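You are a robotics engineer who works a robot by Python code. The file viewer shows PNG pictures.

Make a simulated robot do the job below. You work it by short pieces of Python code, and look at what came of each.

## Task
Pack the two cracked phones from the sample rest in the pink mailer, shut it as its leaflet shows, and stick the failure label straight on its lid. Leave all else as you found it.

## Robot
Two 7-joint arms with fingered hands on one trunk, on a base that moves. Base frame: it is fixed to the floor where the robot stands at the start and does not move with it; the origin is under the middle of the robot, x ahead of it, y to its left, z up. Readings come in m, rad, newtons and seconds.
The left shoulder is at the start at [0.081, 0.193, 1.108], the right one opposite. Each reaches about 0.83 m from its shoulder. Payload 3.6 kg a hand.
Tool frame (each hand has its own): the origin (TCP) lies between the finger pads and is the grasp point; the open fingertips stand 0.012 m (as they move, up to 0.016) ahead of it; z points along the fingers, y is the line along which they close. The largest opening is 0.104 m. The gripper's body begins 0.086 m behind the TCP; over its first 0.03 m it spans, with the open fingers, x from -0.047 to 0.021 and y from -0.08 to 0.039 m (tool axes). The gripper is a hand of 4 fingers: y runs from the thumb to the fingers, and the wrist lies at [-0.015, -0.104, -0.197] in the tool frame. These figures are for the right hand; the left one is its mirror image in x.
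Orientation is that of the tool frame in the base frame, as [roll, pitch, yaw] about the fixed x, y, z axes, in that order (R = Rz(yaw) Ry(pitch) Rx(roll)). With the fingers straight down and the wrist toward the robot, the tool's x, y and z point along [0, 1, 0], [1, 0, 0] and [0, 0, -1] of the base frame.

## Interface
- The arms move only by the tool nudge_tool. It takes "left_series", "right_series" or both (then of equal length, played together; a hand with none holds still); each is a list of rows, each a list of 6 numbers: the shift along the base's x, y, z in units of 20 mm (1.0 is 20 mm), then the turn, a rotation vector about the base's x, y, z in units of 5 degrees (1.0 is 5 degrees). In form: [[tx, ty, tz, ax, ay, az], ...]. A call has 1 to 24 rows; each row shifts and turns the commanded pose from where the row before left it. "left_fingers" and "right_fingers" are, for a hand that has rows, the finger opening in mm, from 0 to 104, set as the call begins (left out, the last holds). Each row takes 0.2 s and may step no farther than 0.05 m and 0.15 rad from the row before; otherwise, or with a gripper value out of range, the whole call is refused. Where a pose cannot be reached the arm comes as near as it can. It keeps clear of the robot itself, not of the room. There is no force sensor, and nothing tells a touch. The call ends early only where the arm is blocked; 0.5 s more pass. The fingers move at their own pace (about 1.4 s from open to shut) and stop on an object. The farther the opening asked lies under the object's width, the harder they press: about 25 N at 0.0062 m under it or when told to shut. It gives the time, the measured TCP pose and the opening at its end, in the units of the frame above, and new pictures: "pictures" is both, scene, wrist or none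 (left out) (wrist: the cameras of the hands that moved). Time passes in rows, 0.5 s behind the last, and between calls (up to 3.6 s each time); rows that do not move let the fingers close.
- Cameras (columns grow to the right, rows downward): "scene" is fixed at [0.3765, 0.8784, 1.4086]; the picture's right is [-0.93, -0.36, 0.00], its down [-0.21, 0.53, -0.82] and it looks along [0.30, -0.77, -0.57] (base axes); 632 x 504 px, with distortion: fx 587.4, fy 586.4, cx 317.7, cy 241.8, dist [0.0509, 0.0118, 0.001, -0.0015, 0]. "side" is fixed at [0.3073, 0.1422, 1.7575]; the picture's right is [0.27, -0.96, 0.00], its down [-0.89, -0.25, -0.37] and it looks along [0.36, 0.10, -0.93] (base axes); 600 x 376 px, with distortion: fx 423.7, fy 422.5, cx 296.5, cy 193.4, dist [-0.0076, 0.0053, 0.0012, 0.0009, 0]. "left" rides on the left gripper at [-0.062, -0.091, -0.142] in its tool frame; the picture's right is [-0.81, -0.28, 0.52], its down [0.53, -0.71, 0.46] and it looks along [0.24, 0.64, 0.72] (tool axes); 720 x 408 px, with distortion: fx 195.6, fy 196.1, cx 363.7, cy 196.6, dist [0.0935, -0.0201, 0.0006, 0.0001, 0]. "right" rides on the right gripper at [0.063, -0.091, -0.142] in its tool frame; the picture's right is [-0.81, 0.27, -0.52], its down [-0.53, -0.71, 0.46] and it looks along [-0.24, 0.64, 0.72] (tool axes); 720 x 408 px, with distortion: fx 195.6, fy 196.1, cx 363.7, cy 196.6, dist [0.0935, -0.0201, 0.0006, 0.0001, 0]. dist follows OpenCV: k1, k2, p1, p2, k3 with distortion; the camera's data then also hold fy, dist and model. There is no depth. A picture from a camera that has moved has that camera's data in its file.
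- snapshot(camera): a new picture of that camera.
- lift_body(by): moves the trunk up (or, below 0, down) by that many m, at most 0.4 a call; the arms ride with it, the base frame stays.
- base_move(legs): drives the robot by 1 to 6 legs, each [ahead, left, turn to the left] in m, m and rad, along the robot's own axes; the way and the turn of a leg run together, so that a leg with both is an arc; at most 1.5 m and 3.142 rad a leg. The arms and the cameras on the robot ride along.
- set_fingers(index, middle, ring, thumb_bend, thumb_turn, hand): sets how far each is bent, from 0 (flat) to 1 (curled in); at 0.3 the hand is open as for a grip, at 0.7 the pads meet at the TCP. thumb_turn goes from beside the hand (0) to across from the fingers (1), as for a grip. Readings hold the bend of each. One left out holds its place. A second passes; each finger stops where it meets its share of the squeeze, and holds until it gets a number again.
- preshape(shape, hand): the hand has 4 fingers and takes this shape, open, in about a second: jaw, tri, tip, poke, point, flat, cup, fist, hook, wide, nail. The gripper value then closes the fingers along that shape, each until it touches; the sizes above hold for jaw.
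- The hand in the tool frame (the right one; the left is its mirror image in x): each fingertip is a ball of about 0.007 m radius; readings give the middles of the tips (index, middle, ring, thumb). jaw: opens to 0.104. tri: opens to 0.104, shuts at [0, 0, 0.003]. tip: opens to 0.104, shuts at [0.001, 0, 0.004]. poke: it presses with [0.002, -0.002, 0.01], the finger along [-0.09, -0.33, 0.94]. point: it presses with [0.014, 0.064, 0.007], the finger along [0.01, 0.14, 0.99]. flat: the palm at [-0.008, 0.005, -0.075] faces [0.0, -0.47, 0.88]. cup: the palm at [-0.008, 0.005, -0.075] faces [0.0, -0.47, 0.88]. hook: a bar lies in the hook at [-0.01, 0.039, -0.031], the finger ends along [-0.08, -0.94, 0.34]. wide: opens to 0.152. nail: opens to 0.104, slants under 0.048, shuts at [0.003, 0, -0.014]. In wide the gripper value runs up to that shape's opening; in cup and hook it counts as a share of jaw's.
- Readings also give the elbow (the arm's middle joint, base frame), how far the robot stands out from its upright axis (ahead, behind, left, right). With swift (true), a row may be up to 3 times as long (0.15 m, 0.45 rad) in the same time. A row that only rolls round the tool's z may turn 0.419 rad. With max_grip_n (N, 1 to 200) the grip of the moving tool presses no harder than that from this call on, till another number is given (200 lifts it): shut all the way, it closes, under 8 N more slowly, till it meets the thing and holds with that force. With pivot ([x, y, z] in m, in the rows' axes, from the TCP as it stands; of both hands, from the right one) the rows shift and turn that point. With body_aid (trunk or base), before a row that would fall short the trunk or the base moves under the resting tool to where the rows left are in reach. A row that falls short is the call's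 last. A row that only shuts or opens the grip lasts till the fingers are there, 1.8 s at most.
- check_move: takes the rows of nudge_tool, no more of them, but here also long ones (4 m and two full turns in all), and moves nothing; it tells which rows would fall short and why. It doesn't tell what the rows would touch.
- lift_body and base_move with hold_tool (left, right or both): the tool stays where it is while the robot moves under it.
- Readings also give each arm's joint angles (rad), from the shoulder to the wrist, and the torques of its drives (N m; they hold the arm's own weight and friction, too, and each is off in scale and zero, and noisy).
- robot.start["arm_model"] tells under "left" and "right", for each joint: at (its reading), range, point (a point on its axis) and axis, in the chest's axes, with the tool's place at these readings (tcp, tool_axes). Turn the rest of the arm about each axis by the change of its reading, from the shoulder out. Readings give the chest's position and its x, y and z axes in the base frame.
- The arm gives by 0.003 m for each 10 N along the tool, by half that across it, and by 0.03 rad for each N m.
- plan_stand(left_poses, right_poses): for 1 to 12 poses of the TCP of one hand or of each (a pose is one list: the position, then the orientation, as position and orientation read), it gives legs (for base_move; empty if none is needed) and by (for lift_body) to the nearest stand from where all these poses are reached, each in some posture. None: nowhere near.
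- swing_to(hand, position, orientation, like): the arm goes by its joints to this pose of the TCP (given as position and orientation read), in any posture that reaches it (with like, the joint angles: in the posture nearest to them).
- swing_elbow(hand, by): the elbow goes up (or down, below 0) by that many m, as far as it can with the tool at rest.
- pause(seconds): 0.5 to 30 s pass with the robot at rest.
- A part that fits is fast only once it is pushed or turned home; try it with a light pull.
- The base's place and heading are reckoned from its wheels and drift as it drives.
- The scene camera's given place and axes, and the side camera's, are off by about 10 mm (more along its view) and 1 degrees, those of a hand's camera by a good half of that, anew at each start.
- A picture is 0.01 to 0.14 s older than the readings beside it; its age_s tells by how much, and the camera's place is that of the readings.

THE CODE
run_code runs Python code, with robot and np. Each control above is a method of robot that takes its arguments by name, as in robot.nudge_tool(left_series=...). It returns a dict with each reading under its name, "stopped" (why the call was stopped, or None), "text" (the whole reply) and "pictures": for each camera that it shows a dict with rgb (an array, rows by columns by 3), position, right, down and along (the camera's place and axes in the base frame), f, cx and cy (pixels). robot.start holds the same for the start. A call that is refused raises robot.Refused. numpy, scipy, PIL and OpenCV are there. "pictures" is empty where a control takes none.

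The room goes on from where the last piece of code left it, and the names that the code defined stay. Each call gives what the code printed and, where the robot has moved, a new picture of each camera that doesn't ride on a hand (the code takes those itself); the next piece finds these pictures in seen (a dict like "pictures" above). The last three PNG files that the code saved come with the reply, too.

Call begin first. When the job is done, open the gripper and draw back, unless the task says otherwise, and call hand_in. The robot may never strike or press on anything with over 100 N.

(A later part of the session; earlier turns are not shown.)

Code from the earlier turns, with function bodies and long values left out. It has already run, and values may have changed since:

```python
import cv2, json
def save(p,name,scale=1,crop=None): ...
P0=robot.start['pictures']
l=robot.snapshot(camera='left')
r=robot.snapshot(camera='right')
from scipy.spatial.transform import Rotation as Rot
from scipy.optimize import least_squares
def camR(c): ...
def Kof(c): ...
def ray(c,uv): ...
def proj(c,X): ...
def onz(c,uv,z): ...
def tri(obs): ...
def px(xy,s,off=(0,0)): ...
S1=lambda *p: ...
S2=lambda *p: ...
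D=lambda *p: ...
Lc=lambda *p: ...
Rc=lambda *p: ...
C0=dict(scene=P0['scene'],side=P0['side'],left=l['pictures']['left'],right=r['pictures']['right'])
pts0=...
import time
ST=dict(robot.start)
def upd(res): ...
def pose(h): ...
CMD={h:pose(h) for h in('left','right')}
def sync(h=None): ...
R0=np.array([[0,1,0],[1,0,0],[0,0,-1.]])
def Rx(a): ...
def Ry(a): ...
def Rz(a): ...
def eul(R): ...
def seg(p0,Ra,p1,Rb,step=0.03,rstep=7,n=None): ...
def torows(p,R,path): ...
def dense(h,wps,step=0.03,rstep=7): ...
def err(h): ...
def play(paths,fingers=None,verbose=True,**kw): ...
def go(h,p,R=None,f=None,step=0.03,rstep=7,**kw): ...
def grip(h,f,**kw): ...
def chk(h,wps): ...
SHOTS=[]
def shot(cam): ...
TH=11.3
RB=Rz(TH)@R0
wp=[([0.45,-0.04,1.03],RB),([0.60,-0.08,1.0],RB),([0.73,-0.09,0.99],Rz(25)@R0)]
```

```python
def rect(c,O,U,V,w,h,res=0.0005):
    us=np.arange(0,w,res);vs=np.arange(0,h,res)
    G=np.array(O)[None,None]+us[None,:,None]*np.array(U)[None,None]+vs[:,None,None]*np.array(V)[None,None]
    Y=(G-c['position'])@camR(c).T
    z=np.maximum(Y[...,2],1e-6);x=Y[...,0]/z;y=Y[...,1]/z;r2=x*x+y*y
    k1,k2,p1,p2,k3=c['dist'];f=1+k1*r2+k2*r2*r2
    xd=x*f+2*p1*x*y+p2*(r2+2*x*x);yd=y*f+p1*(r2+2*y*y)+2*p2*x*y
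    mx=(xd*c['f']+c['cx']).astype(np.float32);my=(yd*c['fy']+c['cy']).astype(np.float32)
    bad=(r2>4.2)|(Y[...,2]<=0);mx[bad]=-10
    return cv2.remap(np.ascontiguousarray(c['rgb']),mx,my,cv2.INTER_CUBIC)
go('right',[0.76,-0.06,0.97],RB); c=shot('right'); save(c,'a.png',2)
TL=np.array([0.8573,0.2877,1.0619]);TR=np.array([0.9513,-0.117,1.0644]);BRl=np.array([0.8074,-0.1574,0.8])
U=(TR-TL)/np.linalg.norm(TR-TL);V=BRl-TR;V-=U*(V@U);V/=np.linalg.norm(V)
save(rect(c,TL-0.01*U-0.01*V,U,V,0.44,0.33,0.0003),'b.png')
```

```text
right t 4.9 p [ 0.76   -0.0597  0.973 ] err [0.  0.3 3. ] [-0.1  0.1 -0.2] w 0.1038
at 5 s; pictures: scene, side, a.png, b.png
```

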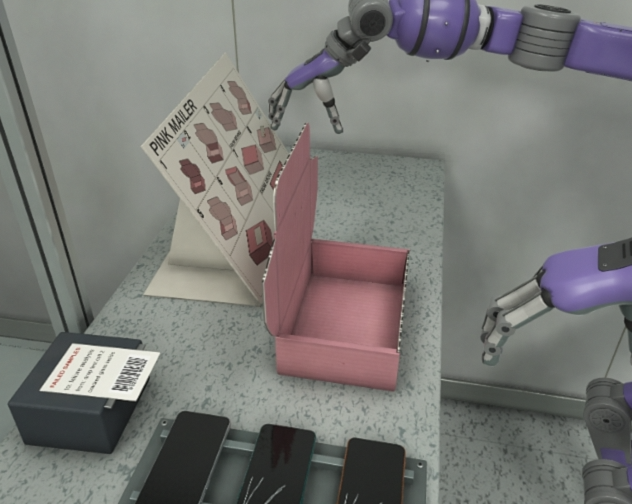

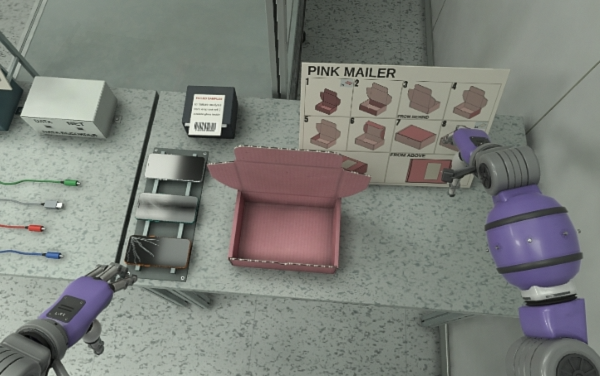

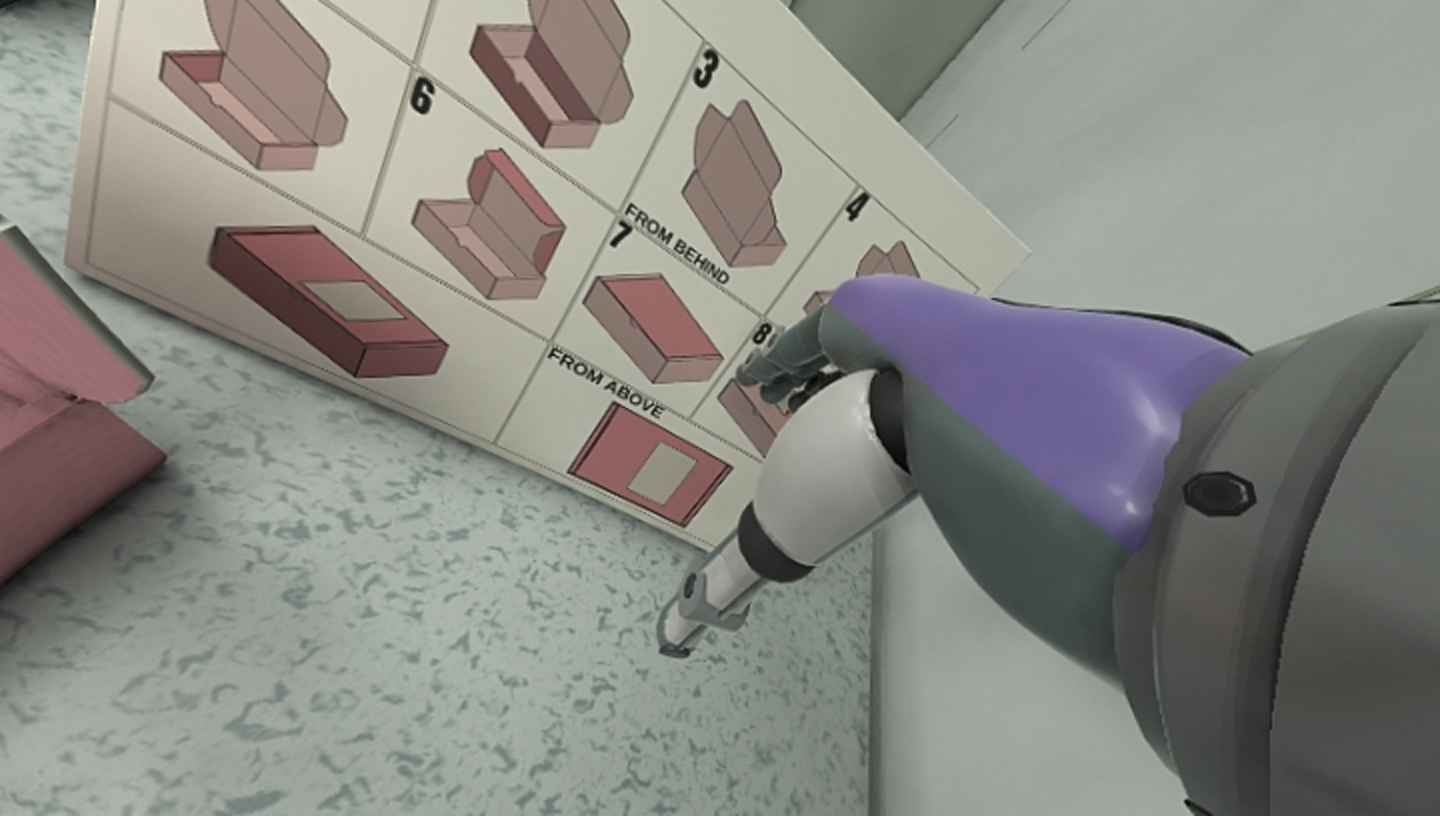

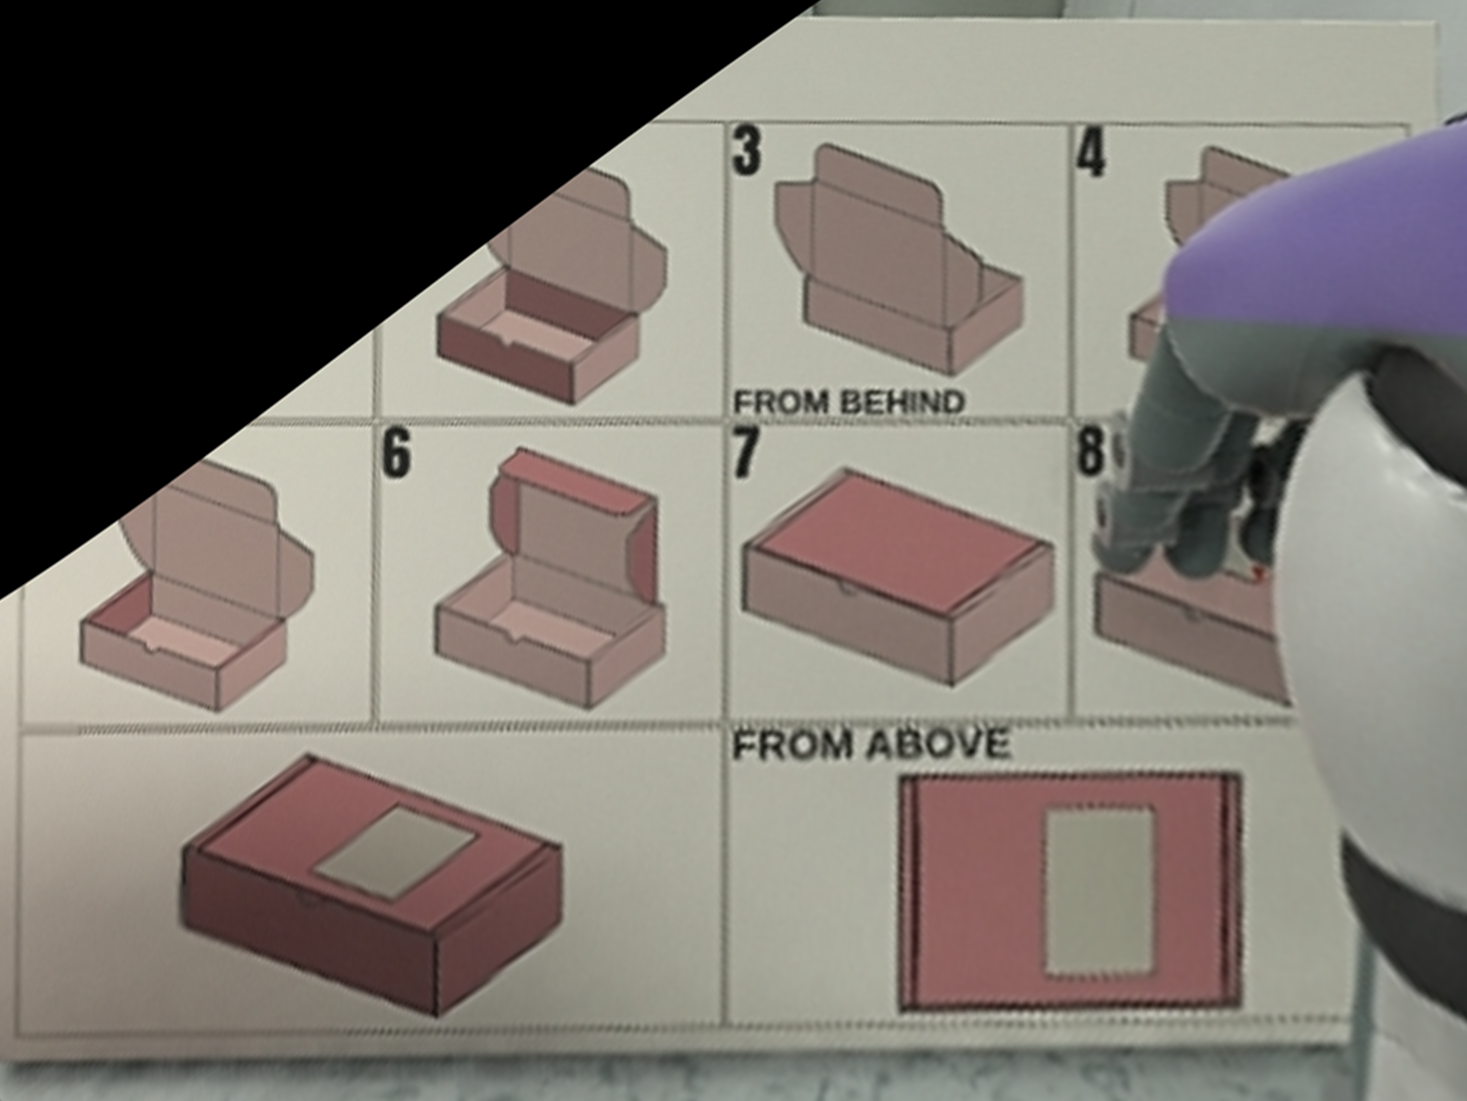

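```python
wr=[([0.58,-0.08,0.97],Rz(35)@R0),([0.52,-0.04,0.95],Rz(50)@Ry(-15)@R0),([0.56,-0.10,0.95],Rz(-10)@R0),([0.56,-0.10,0.98],Rz(15)@Ry(-30)@R0)]
wl=[([0.42,0.50,0.96],RB),([0.47,0.53,0.93],Rz(-20)@R0),([0.52,0.55,0.95],Rz(35)@R0),([0.62,0.58,0.96],Rz(5)@Ry(-20)@R0),([0.47,0.52,0.92],RB)]
print(chk('right',wr));print(chk('left',wl))
```

```text
every row is in reach
right fingertips at the last pose, as now bent (base frame): [[0.608, -0.082, 1.007], [0.614, -0.098, 1.006], [0.617, -0.115, 1.01], [0.511, -0.114, 0.949]]
every row is in reach
left fingertips at the last pose, as now bent (base frame): [[0.528, 0.525, 0.917], [0.525, 0.542, 0.916], [0.523, 0.559, 0.92], [0.412, 0.508, 0.918]]
at 5 s; pictures: scene, side
```

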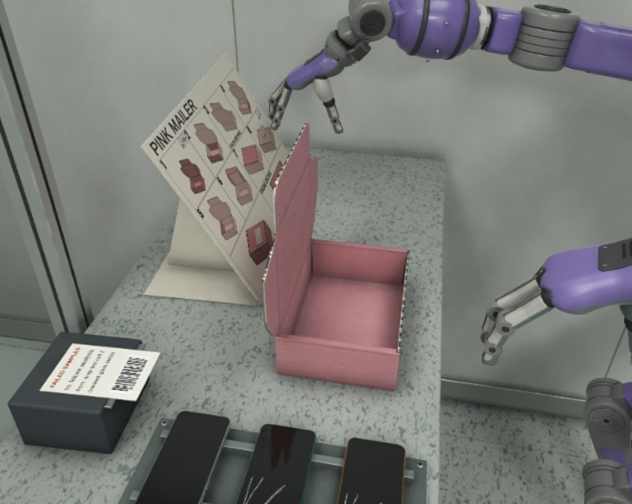

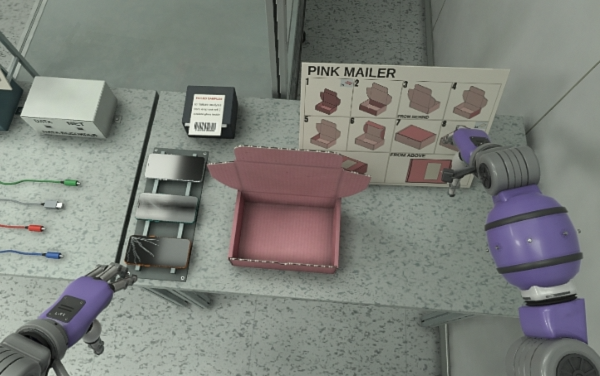

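```python
def hold(h,n=2): return play({h:[CMD[h]]*n},verbose=False)
for p,R in wr:
    go('right',p,R); hold('right'); shot('right')
for i,(p,R) in enumerate(wl):
    go('left',p,R); hold('left'); print(err('left')); c=shot('left')
    if i>=2: save(c,'abc'[i-2]+'.png',2)
```

```text
right t 6.8 p [ 0.5823 -0.0811  0.9699] err [ 2.3 -1.1 -0.1] [-0.3 -0.2 -0.2] w 0.1038
STOPPED stopped in row 2 (right hand): the arm was blocked; the commanded pose is now the measured one
t: 8.1
left_position: [0.3008, 0.4519, 1.0388]
left_orientation: [-3.141, 0.002, 1.57]
left_grip_width: 0.1039
left_shape: jaw
left_bend: [0.3, 0.3, 0.3, 0.3, 0.97]
left_fingertips: [[-0.006, 0.0584, 0.003], [0.0107, 0.0589, 0.0046], [0.0286, 0.06, 0.0], [0.0002, -0.0589, 0.0024]]
left_joint angles: [-0.161, 1.112, 1.573, 2.197, 1.606, -1.768, 0.171]
left_joint torques: [2.0, 9.16, 4.68, 0.1, -0.06, 0.65, 0.04]
left_elbow: [0.008, 0.4859, 1.0207]
right_position: [0.5731, -0.0747, 0.9675]
right_orientation: [3.108, 0.0, 2.214]
right_grip_width: 0.1038
right_shape: jaw
right_bend: [0.3, 0.3, 0.3
right err [ 53.1 -34.7  17.5] [ -9.0079   9.5168 -13.0899]
Traceback (most recent call last):
  File "code8", line 4, in <module>
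    go('right',p,R); hold('right'); shot('right')
    ~~^^^^^^^^^^^^^
  File "code4", line 52, in go
    return play({h:dense(h,[(p,R)],step,rstep)},None if f is None else {h:f},**kw)
  File "code4", line 47, in play
    raise RuntimeError('stopped')
RuntimeError: stopped
at 8 s; pictures: scene, side
```

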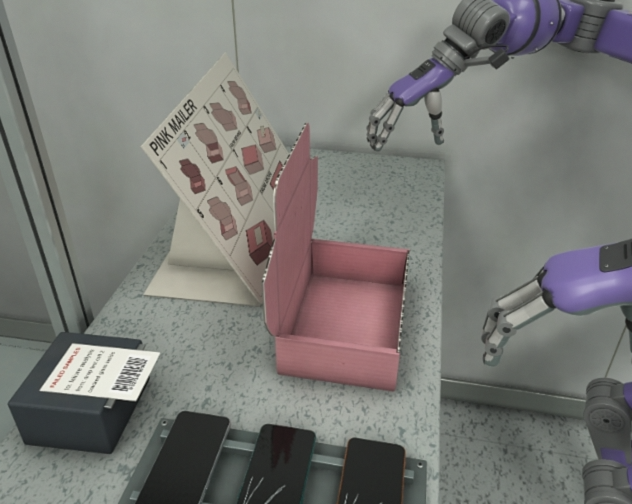

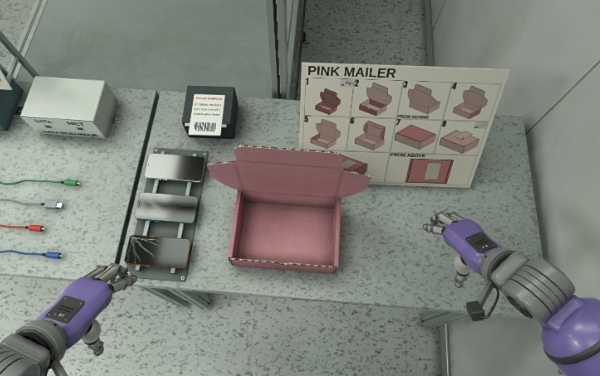

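```python
for k in ST:
    if k.startswith('right') or k in('stands out','chest position','robot x, y, heading'): print(k,ST[k])
a=onz(C0['side'],(552,317),0.8);b=onz(C0['side'],(525,115),0.8);print(a,b)
EX=Rz(TH)[:,0];EY=Rz(TH)[:,1];EZ=np.array([0,0,1.])
print(a@EY,b@EY,np.array(ST['right_elbow'])@EY)
c=shot('right');save(c,'a.png',2)
```

```text
right_position [0.5731, -0.0747, 0.9675]
right_orientation [3.108, 0.0, 2.214]
right_grip_width 0.1038
right_shape jaw
right_bend [0.3, 0.3, 0.3, 0.3, 0.97]
right_fingertips [[0.0064, 0.0578, 0.0028], [-0.011, 0.0589, 0.0042], [-0.0281, 0.0597, 0.0003], [0.0003, -0.0591, 0.0016]]
right_joint angles [2.173, 0.763, -1.44, 1.808, -1.794, 1.093, -2.684]
right_joint torques [11.82, 1.21, 6.15, 0.66, -0.06, -0.44, 0.08]
right_elbow [0.3262, -0.3874, 1.1136]
robot x, y, heading [0.0005, 0.0033, -0.004]
stands out [0.65, 0.277, 0.557, 0.454]
chest position [0.0637, 0.0012, 1.1141]
right joints allow a turn about the tool's z of [2.967, -0.175]
[ 0.5498 -0.3677  0.8   ] [ 1.0572 -0.2707  0.8   ]
-0.46834494197265303 -0.4725978808364126 -0.4438077509728672
at 8 s; pictures: a.png
```

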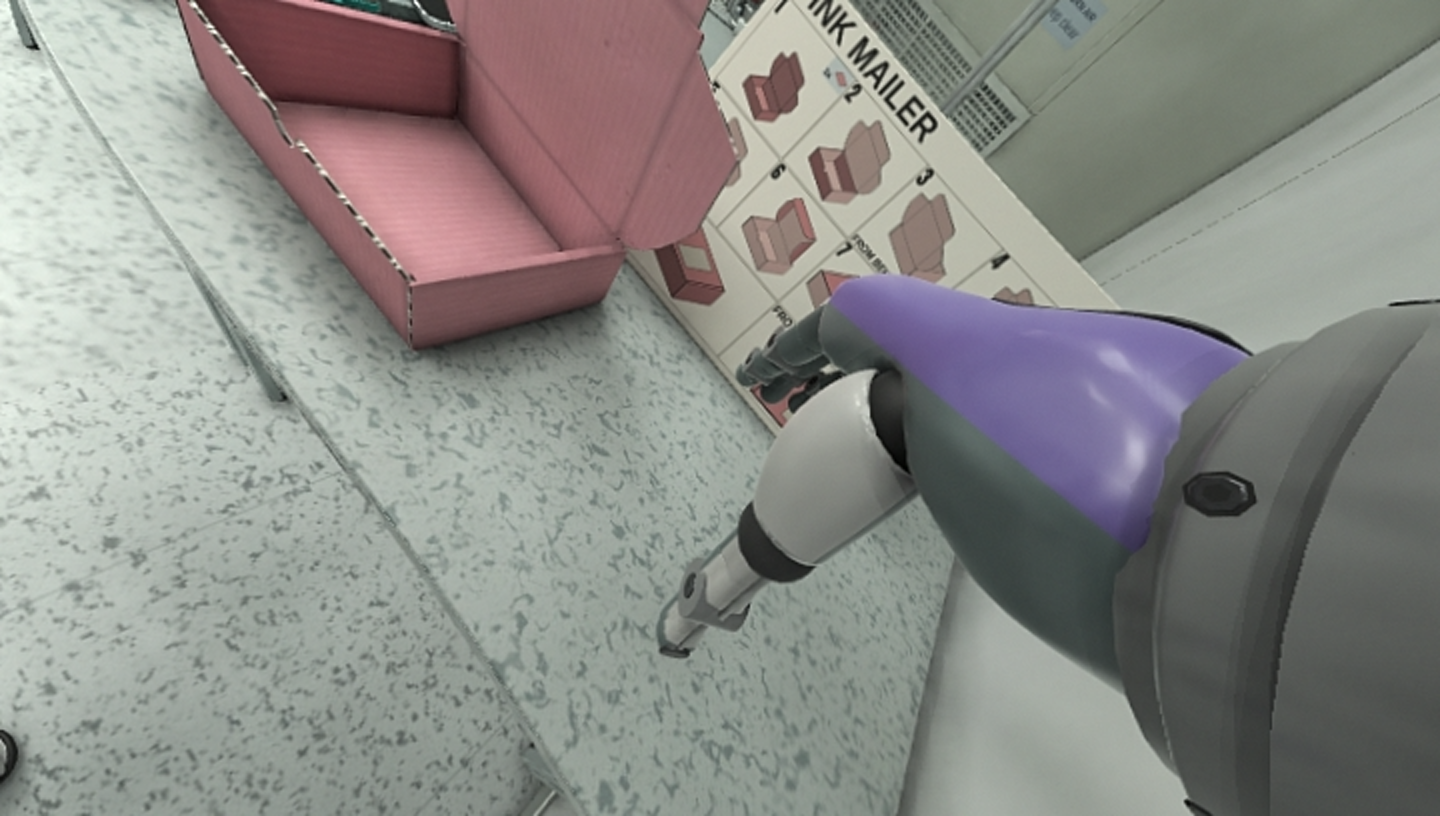

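```python
go('right',[0.56,-0.04,0.97],Rz(5)@R0,step=0.015,rstep=4); print(ST['right_elbow'],np.array(ST['right_elbow'])@EY); hold('right'); shot('right')
go('right',[0.54,-0.06,0.95],Rz(-20)@R0,step=0.015,rstep=4); print(ST['right_elbow'],np.array(ST['right_elbow'])@EY); hold('right'); shot('right')
for i,(p,R) in enumerate(wl):
    go('left',p,R,step=0.02,rstep=5); hold('left'); print(err('left'),ST['left_elbow']); c=shot('left')
    if i>=2: save(c,'abc'[i-2]+'.png',2)
```

```text
right t 10.1 p [ 0.5601 -0.0402  0.9678] err [ 0.1 -0.2 -2.2] [-0.  -0.3 -0.1] w 0.1038
[0.3584, -0.3361, 1.1328] -0.39981168483403495
right t 12.5 p [ 0.5396 -0.0624  0.9472] err [-0.4 -2.4 -2.8] [ 0.  -0.2 -0.1] w 0.1038
[0.3668, -0.3199, 1.1312] -0.385571674977217
left t 15.0 p [0.4196 0.4992 0.9608] err [-0.4 -0.8  0.8] [0.1 0.1 0.1] w 0.1039
(array([-0.5,  0.5,  0.4]), array([ 0.1303, -0.0669,  0.1134])) [0.0456, 0.5019, 1.053]
left t 17.4 p [0.4682 0.5291 0.9304] err [-1.8 -0.9  0.4] [0.  0.1 0. ] w 0.1039
(array([-1.9, -0.6,  0.6]), array([0.1045, 0.1202, 0.1874])) [0.0997, 0.5059, 1.0946]
left t 20.6 p [0.5178 0.5494 0.9515] err [-2.2 -0.6  1.5] [-0.3  0.1  0. ] w 0.1039
(array([-2.6, -0.9,  1.5]), array([-0.1509,  0.2156, -0.0379])) [0.1363, 0.5021, 1.1307]
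left t 23.2 p [0.619  0.5802 0.9595] err [-1.   0.2 -0.5] [ 0.1  0.  -0.2] w 0.1039
(array([-1.4,  0.1, -0.6]), array([-0.0023,  0.027 , -0.1182])) [0.1761, 0.4888, 1.1298]
left t 25.9 p [0.4677 0.5191 0.9196] err [-2.3 -0.9 -0.4] [-0.1 -0.5  0.1] w 0.1039
(array([-2.1, -1. , -0.7]), array([-0.0608, -0.2805, -0.0008])) [0.0755, 0.5048, 1.0708]
at 26 s; pictures: scene, side, a.png, b.png, c.png
```

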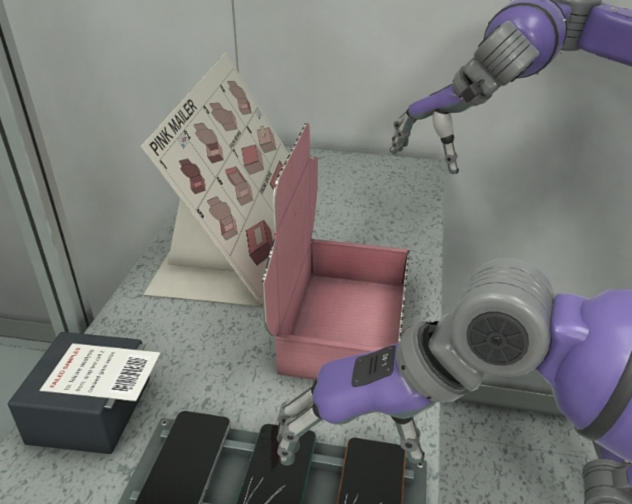

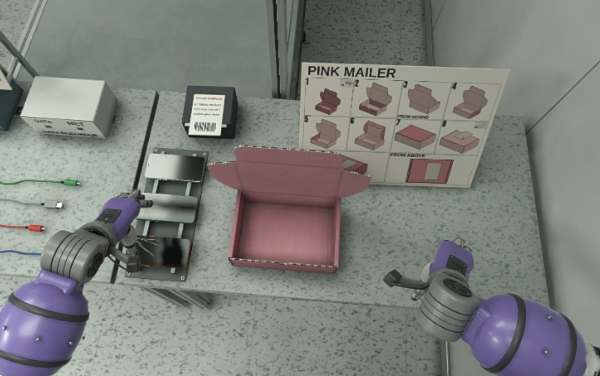

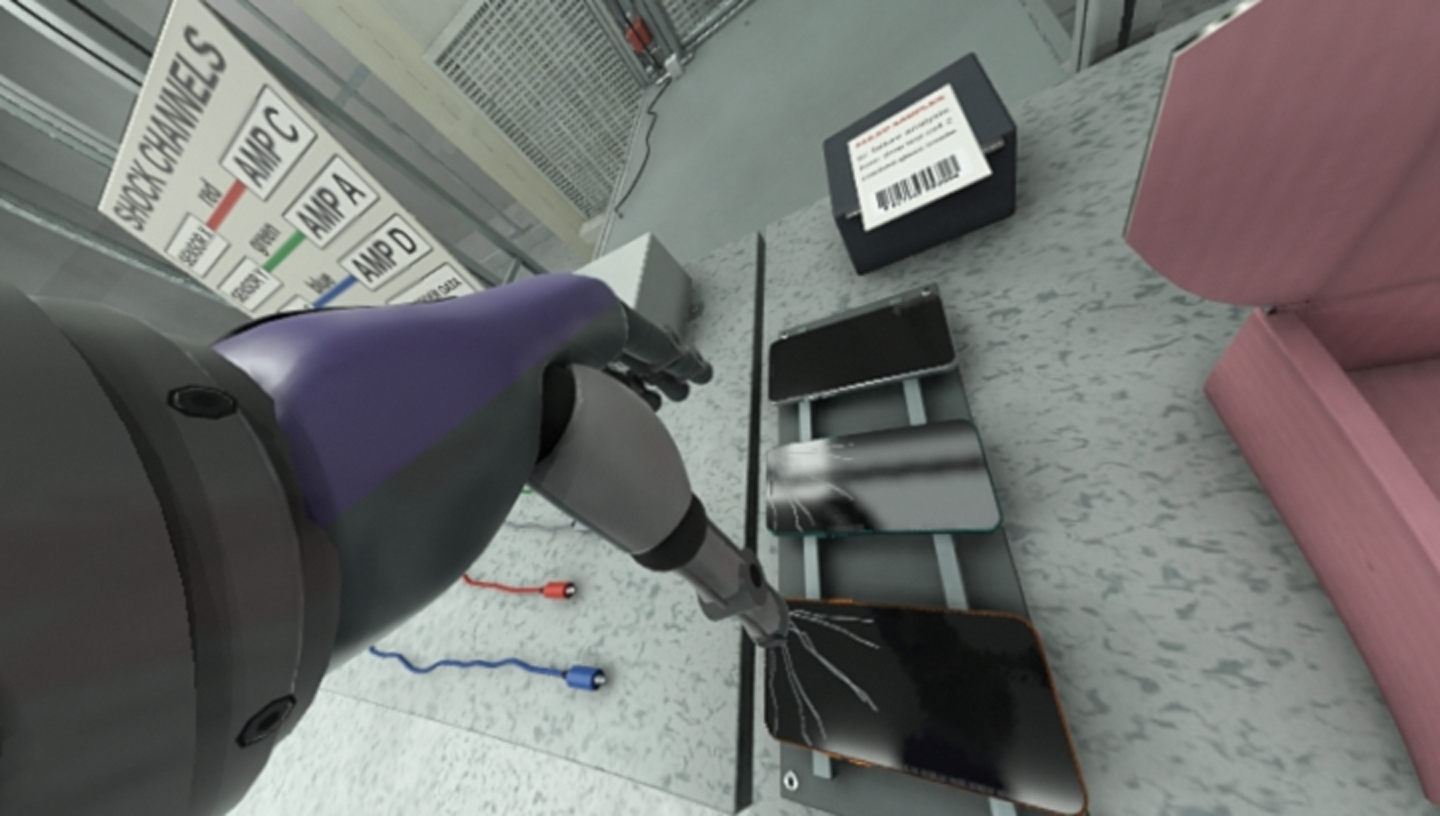

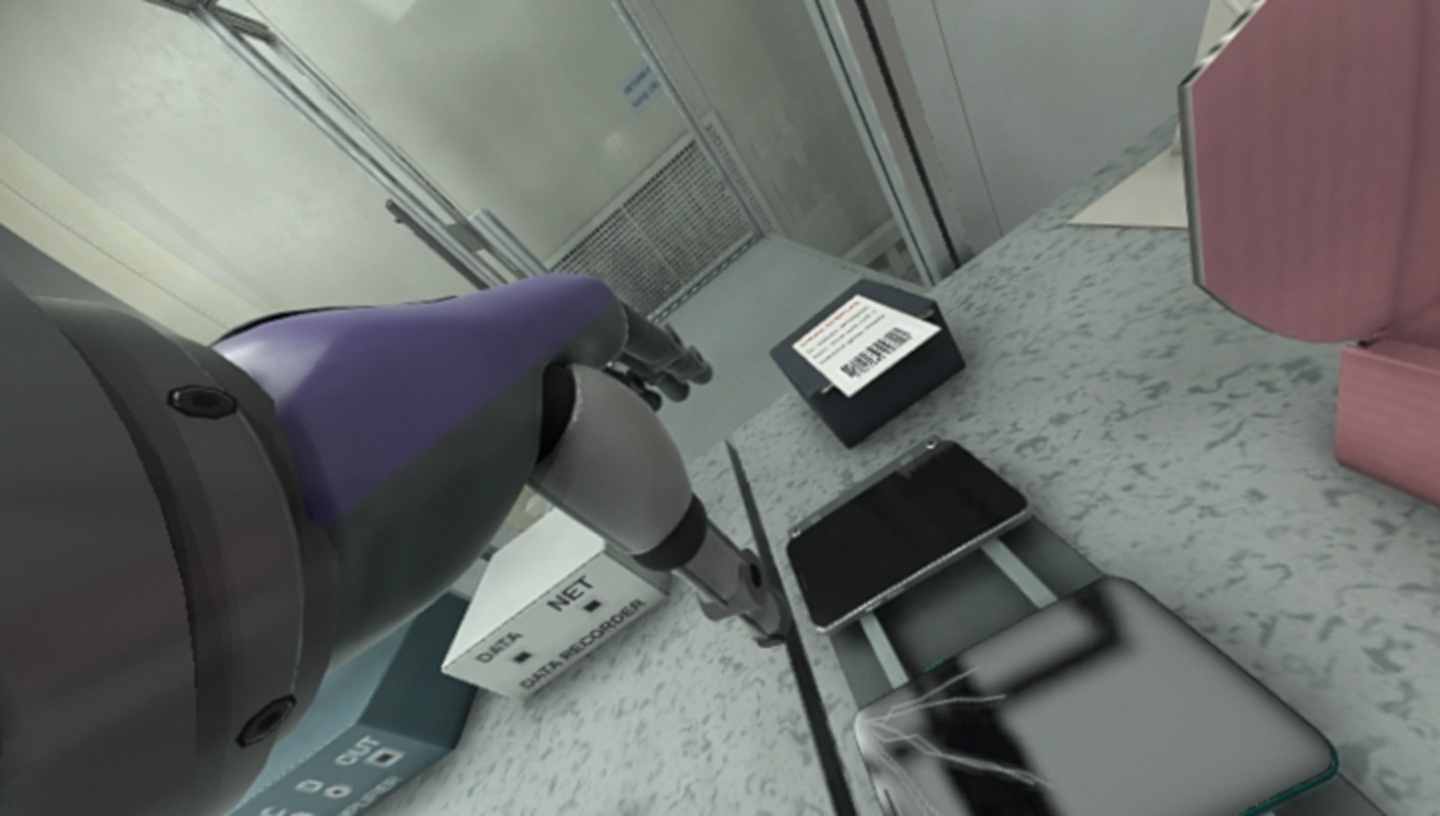

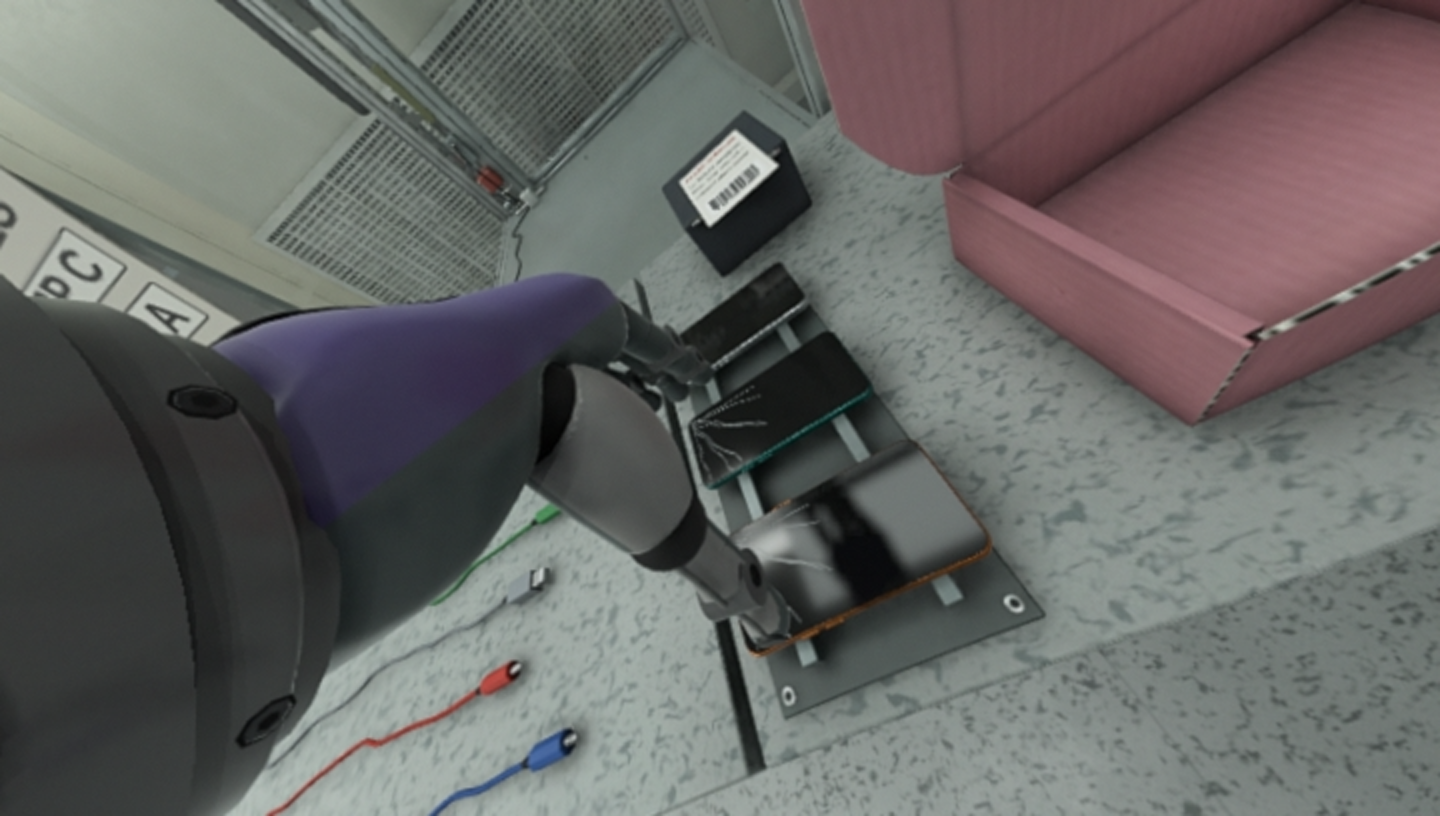

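```python
sc0=dict(P0['scene']);sc0['name']='scene';sd0=dict(P0['side']);sd0['name']='side'
views=[sc0,sd0]+SHOTS
ZT=0.80
O=1.0*EX+0.85*EY+ZT*EZ; RES=0.001
def tabimg(c,z=ZT,res=RES):
    return rect(c,1.0*EX+0.85*EY+z*EZ,-EY,-EX,1.3,0.52,res)
def prep(im):
    g=cv2.cvtColor(im,cv2.COLOR_RGB2GRAY).astype(np.float32)
    hp=cv2.GaussianBlur(g,(0,0),1.2)-cv2.GaussianBlur(g,(0,0),6)
    f=im.astype(int); ok=(g>70)&(abs(f[...,0]-f[...,1])<14)&(f[...,2]<f[...,1]+8)
    ok=cv2.erode(cv2.morphologyEx(ok.astype(np.uint8),cv2.MORPH_CLOSE,np.ones((3,3))),np.ones((5,5)))
    return hp,ok
def match(ca,cb,A,B,W=20,S=22,thr=0.62):
    (ha,oa),(hb,ob)=A,B;out=[]
    H,Wd=ha.shape
    for y in range(W+S,H-W-S,20):
        for x in range(W+S,Wd-W-S,20):
            if oa[y-W:y+W,x-W:x+W].mean()<0.98 or ob[y-W:y+W,x-W:x+W].mean()<0.9: continue
            t=ha[y-W:y+W+1,x-W:x+W+1]
            if t.std()<1.0: continue
            m=cv2.matchTemplate(hb[y-W-S:y+W+S+1,x-W-S:x+W+S+1],t,cv2.TM_CCOEFF_NORMED)
            j,i=np.unravel_index(m.argmax(),m.shape)
            if m[j,i]<thr or not(0<i<2*S and 0<j<2*S): continue
            m2=m.copy();m2[max(0,j-5):j+6,max(0,i-5):i+6]=-1
            if m2.max()>m[j,i]-0.15: continue
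            dx=0.5*(m[j,i-1]-m[j,i+1])/(m[j,i-1]-2*m[j,i]+m[j,i+1]);dy=0.5*(m[j-1,i]-m[j+1,i])/(m[j-1,i]-2*m[j,i]+m[j+1,i])
            Xa=O-EY*x*RES-EX*y*RES;Xb=O-EY*(x+i-S+dx)*RES-EX*(y+j-S+dy)*RES
            out.append((camR(ca)@(Xa-ca['position']),camR(cb)@(Xb-cb['position'])))
    return out
t0=time.time()
PR=[prep(tabimg(c)) for c in views]
M={}
for i in range(len(views)):
    for j in range(i+1,len(views)):
        m=match(views[i],views[j],PR[i],PR[j])
        if len(m)>=6: M[i,j]=np.array(m)
print({k:len(v) for k,v in M.items()},time.time()-t0,[v['name'] for v in views])
```

```text
{(0, 1): 163, (0, 2): 41, (0, 3): 52, (0, 4): 58, (0, 5): 77, (0, 6): 43, (0, 7): 78, (0, 8): 76, (0, 9): 62, (0, 10): 69, (0, 11): 37, (0, 12): 51, (0, 13): 37, (0, 14): 75, (0, 15): 43, (1, 2): 75, (1, 3): 109, (1, 4): 109, (1, 5): 139, (1, 6): 90, (1, 7): 139, (1, 8): 140, (1, 9): 123, (1, 10): 147, (1, 11): 43, (1, 12): 106, (1, 13): 69, (1, 14): 81, (1, 15): 61, (2, 3): 67, (2, 4): 58, (2, 5): 59, (2, 6): 30, (2, 7): 59, (2, 8): 59, (2, 9): 59, (2, 10): 59, (2, 11): 56, (2, 12): 48, (2, 13): 45, (2, 14): 24, (2, 15): 56, (3, 4): 107, (3, 5): 100, (3, 6): 43, (3, 7): 99, (3, 8): 94, (3, 9): 94, (3, 10): 107, (3, 11): 10, (3, 12): 9, (3, 13): 10, (3, 14): 6, (3, 15): 10, (4, 5): 116, (4, 6): 64, (4, 7): 110, (4, 8): 101, (4, 9): 125, (4, 10): 129, (5, 6): 74, (5, 7): 129, (5, 8): 115, (5, 9): 134, (5, 10): 137, (6, 7): 68, (6, 8): 68, (6, 9): 64, (6, 10): 63, (7, 8): 150, (7, 9): 122, (7, 10): 117, (8, 9): 104, (8, 10): 104, (9, 10): 127, (11, 12): 52, (11, 13): 69, (11, 14): 46, (11, 15): 83, (12, 13): 52, (12, 14): 81, (12, 15): 60, (13, 14): 55, (13, 15): 76, (14, 15): 57} 9.90658688545227 ['scene', 'side', 'left', 'right', 'right', 'right', 'right', 'right', 'right', 'right',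 'right', 'left', 'left', 'left', 'left', 'left']
at 26 s; pictures: none, as the robot has not moved
```

```python
NAMES=['scene','side','left','right']
def corr(c,x,extra=None):
    R=camR(c);p=np.array(c['position'],float)
    R2=Rot.from_rotvec(x[3:6]).as_matrix()@R; p2=p+R.T@x[:3]
    if extra is not None:
        p2=p2+extra[:3];R2=R2@Rot.from_rotvec(extra[3:]).as_matrix()
    return p2,R2
nv=len(views)
def resid(x):
    z=x[24];cs=[corr(c,x[6*NAMES.index(c['name']):][:6],x[25+6*i:31+6*i]) for i,c in enumerate(views)]
    out=[]
    for (i,j),m in M.items():
        X=[]
        for k,q in((i,m[:,0]),(j,m[:,1])):
            p,R=cs[k];d=q@R;X.append(p+d*((z-p[2])/d[:,2])[:,None])
        out.append(((X[0]-X[1])[:,:2]/0.0012).ravel())
    pr=[x[:12]/np.tile([.01,.01,.015,.017,.017,.017],2),x[12:24]/np.tile([.006,.006,.008,.01,.01,.01],2),x[25:]/np.tile([.0004]*3+[.001]*3,nv)]
    return np.concatenate(out+[2*q for q in pr])
x0=np.zeros(25+6*nv);x0[24]=0.8
sol=least_squares(resid,x0,loss='soft_l1',x_scale=0.001,max_nfev=25)
xs=sol.x
print(xs[:24].reshape(4,6)*np.array([1000]*3+[57.3]*3),xs[24]);print(np.median(abs(sol.fun))*1.2)
print(np.round(xs[25:].reshape(-1,6)*np.array([1000]*3+[57.3]*3),2))
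cov=np.linalg.inv(sol.jac.T@sol.jac);print(np.sqrt(np.diag(cov))[:25]*1000)
CAL={n:xs[6*i:6*i+6] for i,n in enumerate(NAMES)}
def fix(c,name=None):
    c=dict(c);n=name or c['name']
    if c.get('fixed'): return c
    p,R=corr(c,CAL[n]);c['position']=p;c['right'],c['down'],c['along']=R;c['fixed']=True;c['name']=n;return c
CF={n:fix(C0[n],n) for n in NAMES}
for k,v in pts0.items():
    X,e=tri([(CF[n],uv) for n,uv in v]);print(k,np.array([X@EX,X@EY,X[2]]),e*1000)
```

```text
[[ 9.5322  0.0643  2.6851 -0.3353  0.3149  0.7389]
 [-7.6358 -2.4655  1.2747  0.1251 -0.5218  0.0398]
 [ 2.5106  1.7696  2.2074 -0.0674  0.024  -0.5403]
 [-0.7769 -1.0373  3.2013  0.1671 -0.2611  0.0718]] 0.8006113812653609
0.10203646305173218
[[-0.01 -0.   -0.    0.    0.   -0.01]
 [ 0.    0.01  0.21  0.   -0.   -0.  ]
 [-0.14 -0.71 -0.9   0.03 -0.01  0.06]
 [ 0.23 -0.19 -0.02  0.01  0.07  0.  ]
 [-0.12 -0.11  0.1   0.11 -0.12 -0.  ]
 [-0.09 -0.43 -0.11  0.01 -0.02  0.01]
 [-0.5   0.08 -0.01 -0.01 -0.04 -0.06]
 [-0.09  0.06 -0.29 -0.07  0.   -0.  ]
 [ 1.9   0.78  0.63 -0.04  0.    0.01]
 [-1.25  0.1  -0.39 -0.02  0.15  0.08]
 [ 1.17 -0.04  2.    0.03 -0.43 -0.02]
 [-0.06  0.08  0.08 -0.03  0.07  0.01]
 [ 0.2   0.24  0.25 -0.01  0.02 -0.02]
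 [ 0.62 -0.14 -1.46  0.04 -0.01  0.01]
 [ 0.04 -0.01  0.03  0.01 -0.05 -0.02]
 [-0.11  0.13  0.19 -0.01  0.02 -0.01]]
[0.8014 0.9628 0.8745 0.7011 0.9118 0.7385 1.0333 1.0866 1.0227 1.1051 0.981  0.9003 0.6337 0.6602 0.7818 0.5765 0.6161 0.6315 0.6753 0.7879 0.8459 0.8695
 0.6236 0.6507 1.2186]
FLt [0.5251 0.2384 0.8705] [0.1584 1.7992 0.8185 1.5932]
FRt [0.5249 0.0075 0.8685] [0.1021 0.3928 0.4394 0.5247]
BLt [0.6843 0.2379 0.8704] [0.5638 0.8341 0.8328 1.9972]
BRt [0.6826 0.0088 0.8721] [2.0741 0.8711 2.3276 1.2541]
FLb [0.5246 0.2395 0.8037] [0.6975 0.8394 1.4987 1.1642]
FRb [0.5253 0.0092 0.8051] [0.1641 0.6564 0.6112]
BRin [0.6789 0.0192 0.8066] [1.3727 1.7309 1.6035 2.2814]
lidL [0.6813 0.2275 1.0259] [1.0562 0.8675 1.2214]
lidR [0.6821 0.0215 1.0254] [2.5436 1.288  2.4022]
earL [0.6828 0.2842 0.999 ] [0.6934 0.7632 0.9724]
earR [ 0.6826 -0.0384  0.9965] [2.4454 0.7993 1.7498]
screwFR [0.487  0.3482 0.8042] [1.1597 1.1228 1.5325 0.6622]
screwBR [0.8013 0.3478 0.8039] [1.6405 1.1752 2.6092]
labFR [0.817  0.299  0.8754] [0.6912 0.9422 1.3489]
labFL [0.8139 0.3746 0.874 ] [0.6424 0.5916 0.934 ]
labBL [0.9274 0.3798 0.8772] [0.7185 0.4527 0.8874]
labBR [0.9318 0.3031 0.8756] [0.0717 0.1849 0.1904]
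leafTL [0.8938 0.114  1.0643] [0.2672 0.2672]
leafTR [ 0.9113 -0.3029  1.0654] [0.343  0.9041 0.8325]
at 26 s; pictures: none, as the robot has not moved
```

```python
RT=Rz(TH)
def T(a,b,z): return RT@np.array([a,b,z],float)
def iT(X): return np.array(X)@RT
def top(c,z,a0,a1,b0,b1,res=0.0005,grid=0.02):
    im=rect(fix(c),T(a1,b1,z),-EY,-EX,b1-b0,a1-a0,res).copy()
    if grid:
        for a in np.arange(np.ceil(a0/grid)*grid,a1,grid):
            y=int(round((a1-a)/res));cv2.line(im,(0,y),(8,y),(255,255,0),1);cv2.putText(im,'%.2f'%a,(10,y+4),0,0.35,(255,255,0),1)
            for b in np.arange(np.ceil(b0/grid)*grid,b1,grid):
                cv2.circle(im,(int(round((b1-b)/res)),y),1,(255,255,0),-1)
        for b in np.arange(np.ceil(b0/grid)*grid,b1,grid):
            x=int(round((b1-b)/res));cv2.putText(im,'%.2f'%b,(x-12,12),0,0.35,(255,255,0),1)
    return im
ims=[top(c,0.826,0.47,0.83,0.32,0.52) for c in (sd0,sc0,views[13],views[15])]
save(np.hstack(ims),'a.png')
```

```text
at 26 s; pictures: a.png
```

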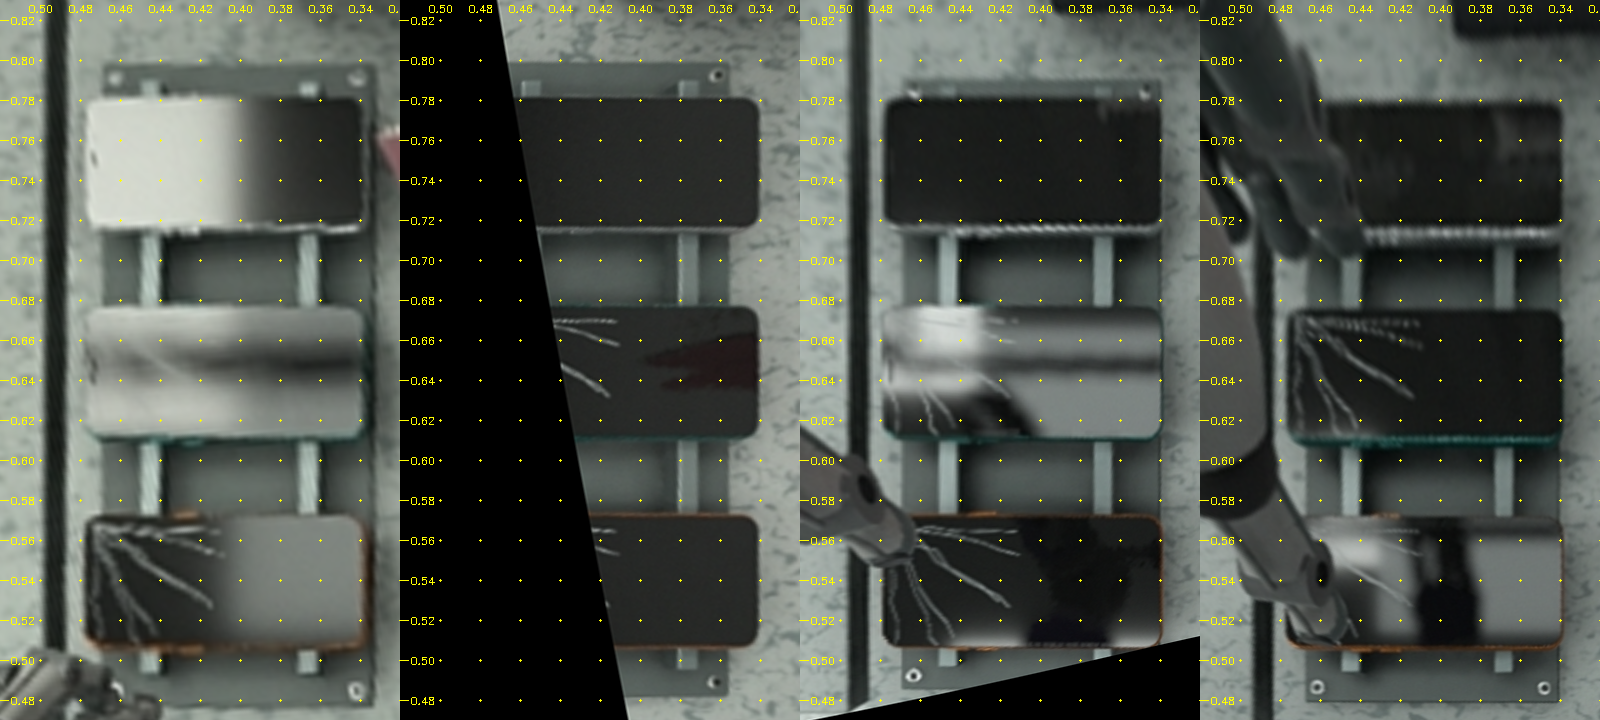

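```python
def tips(h):
    p,R=pose(h);return iT(p+np.array(ST[h+'_fingertips'])@R.T)
def shape(h,s):
    upd(robot.preshape(shape=s,hand=h));print(s,ST[h+'_grip_width'],ST[h+'_bend'],ST[h+'_fingertips'])
for w in (84,66):
    grip('left',w,verbose=False);hold('left',3);print(w,ST['left_grip_width'],ST['left_bend'],ST['left_fingertips'])
shape('left','tri')
for w in (84,66):
    grip('left',w,verbose=False);hold('left',3);print(w,ST['left_grip_width'],ST['left_bend'],ST['left_fingertips'])
save(shot('scene'),'a.png',3,(250,280,500,504));save(shot('left'),'b.png',2)
```

```text
84 0.082 [0.38, 0.38, 0.38, 0.39, 0.98] [[-0.0063, 0.0489, 0.0043], [0.0104, 0.0486, 0.0031], [0.0277, 0.0495, -0.0004], [0.0005, -0.0513, 0.0029]]
66 0.0649 [0.45, 0.44, 0.45, 0.45, 0.99] [[-0.0059, 0.0399, 0.0031], [0.0103, 0.0401, 0.0036], [0.0265, 0.0412, -0.0007], [0.0, -0.041, 0.0033]]
tri 0.1017 [0.31, 0.3, 0.92, 0.33, 0.97] [[-0.0092, 0.0584, 0.0034], [0.009, 0.0592, 0.0039], [0.0249, -0.0082, -0.0496], [0.0002, -0.0591, 0.0021]]
84 0.0842 [0.38, 0.37, 0.95, 0.38, 0.98] [[-0.0086, 0.0496, 0.0037], [0.0091, 0.0507, 0.0036], [0.0248, -0.0065, -0.0547], [-0.0002, -0.05, 0.0026]]
66 0.0656 [0.45, 0.45, 0.95, 0.45, 0.99] [[-0.0089, 0.0409, 0.0038], [0.009, 0.0386, 0.0043], [0.0248, -0.0065, -0.0547], [0.0004, -0.0393, 0.0032]]
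at 35 s; pictures: scene, side, a.png, b.png
```

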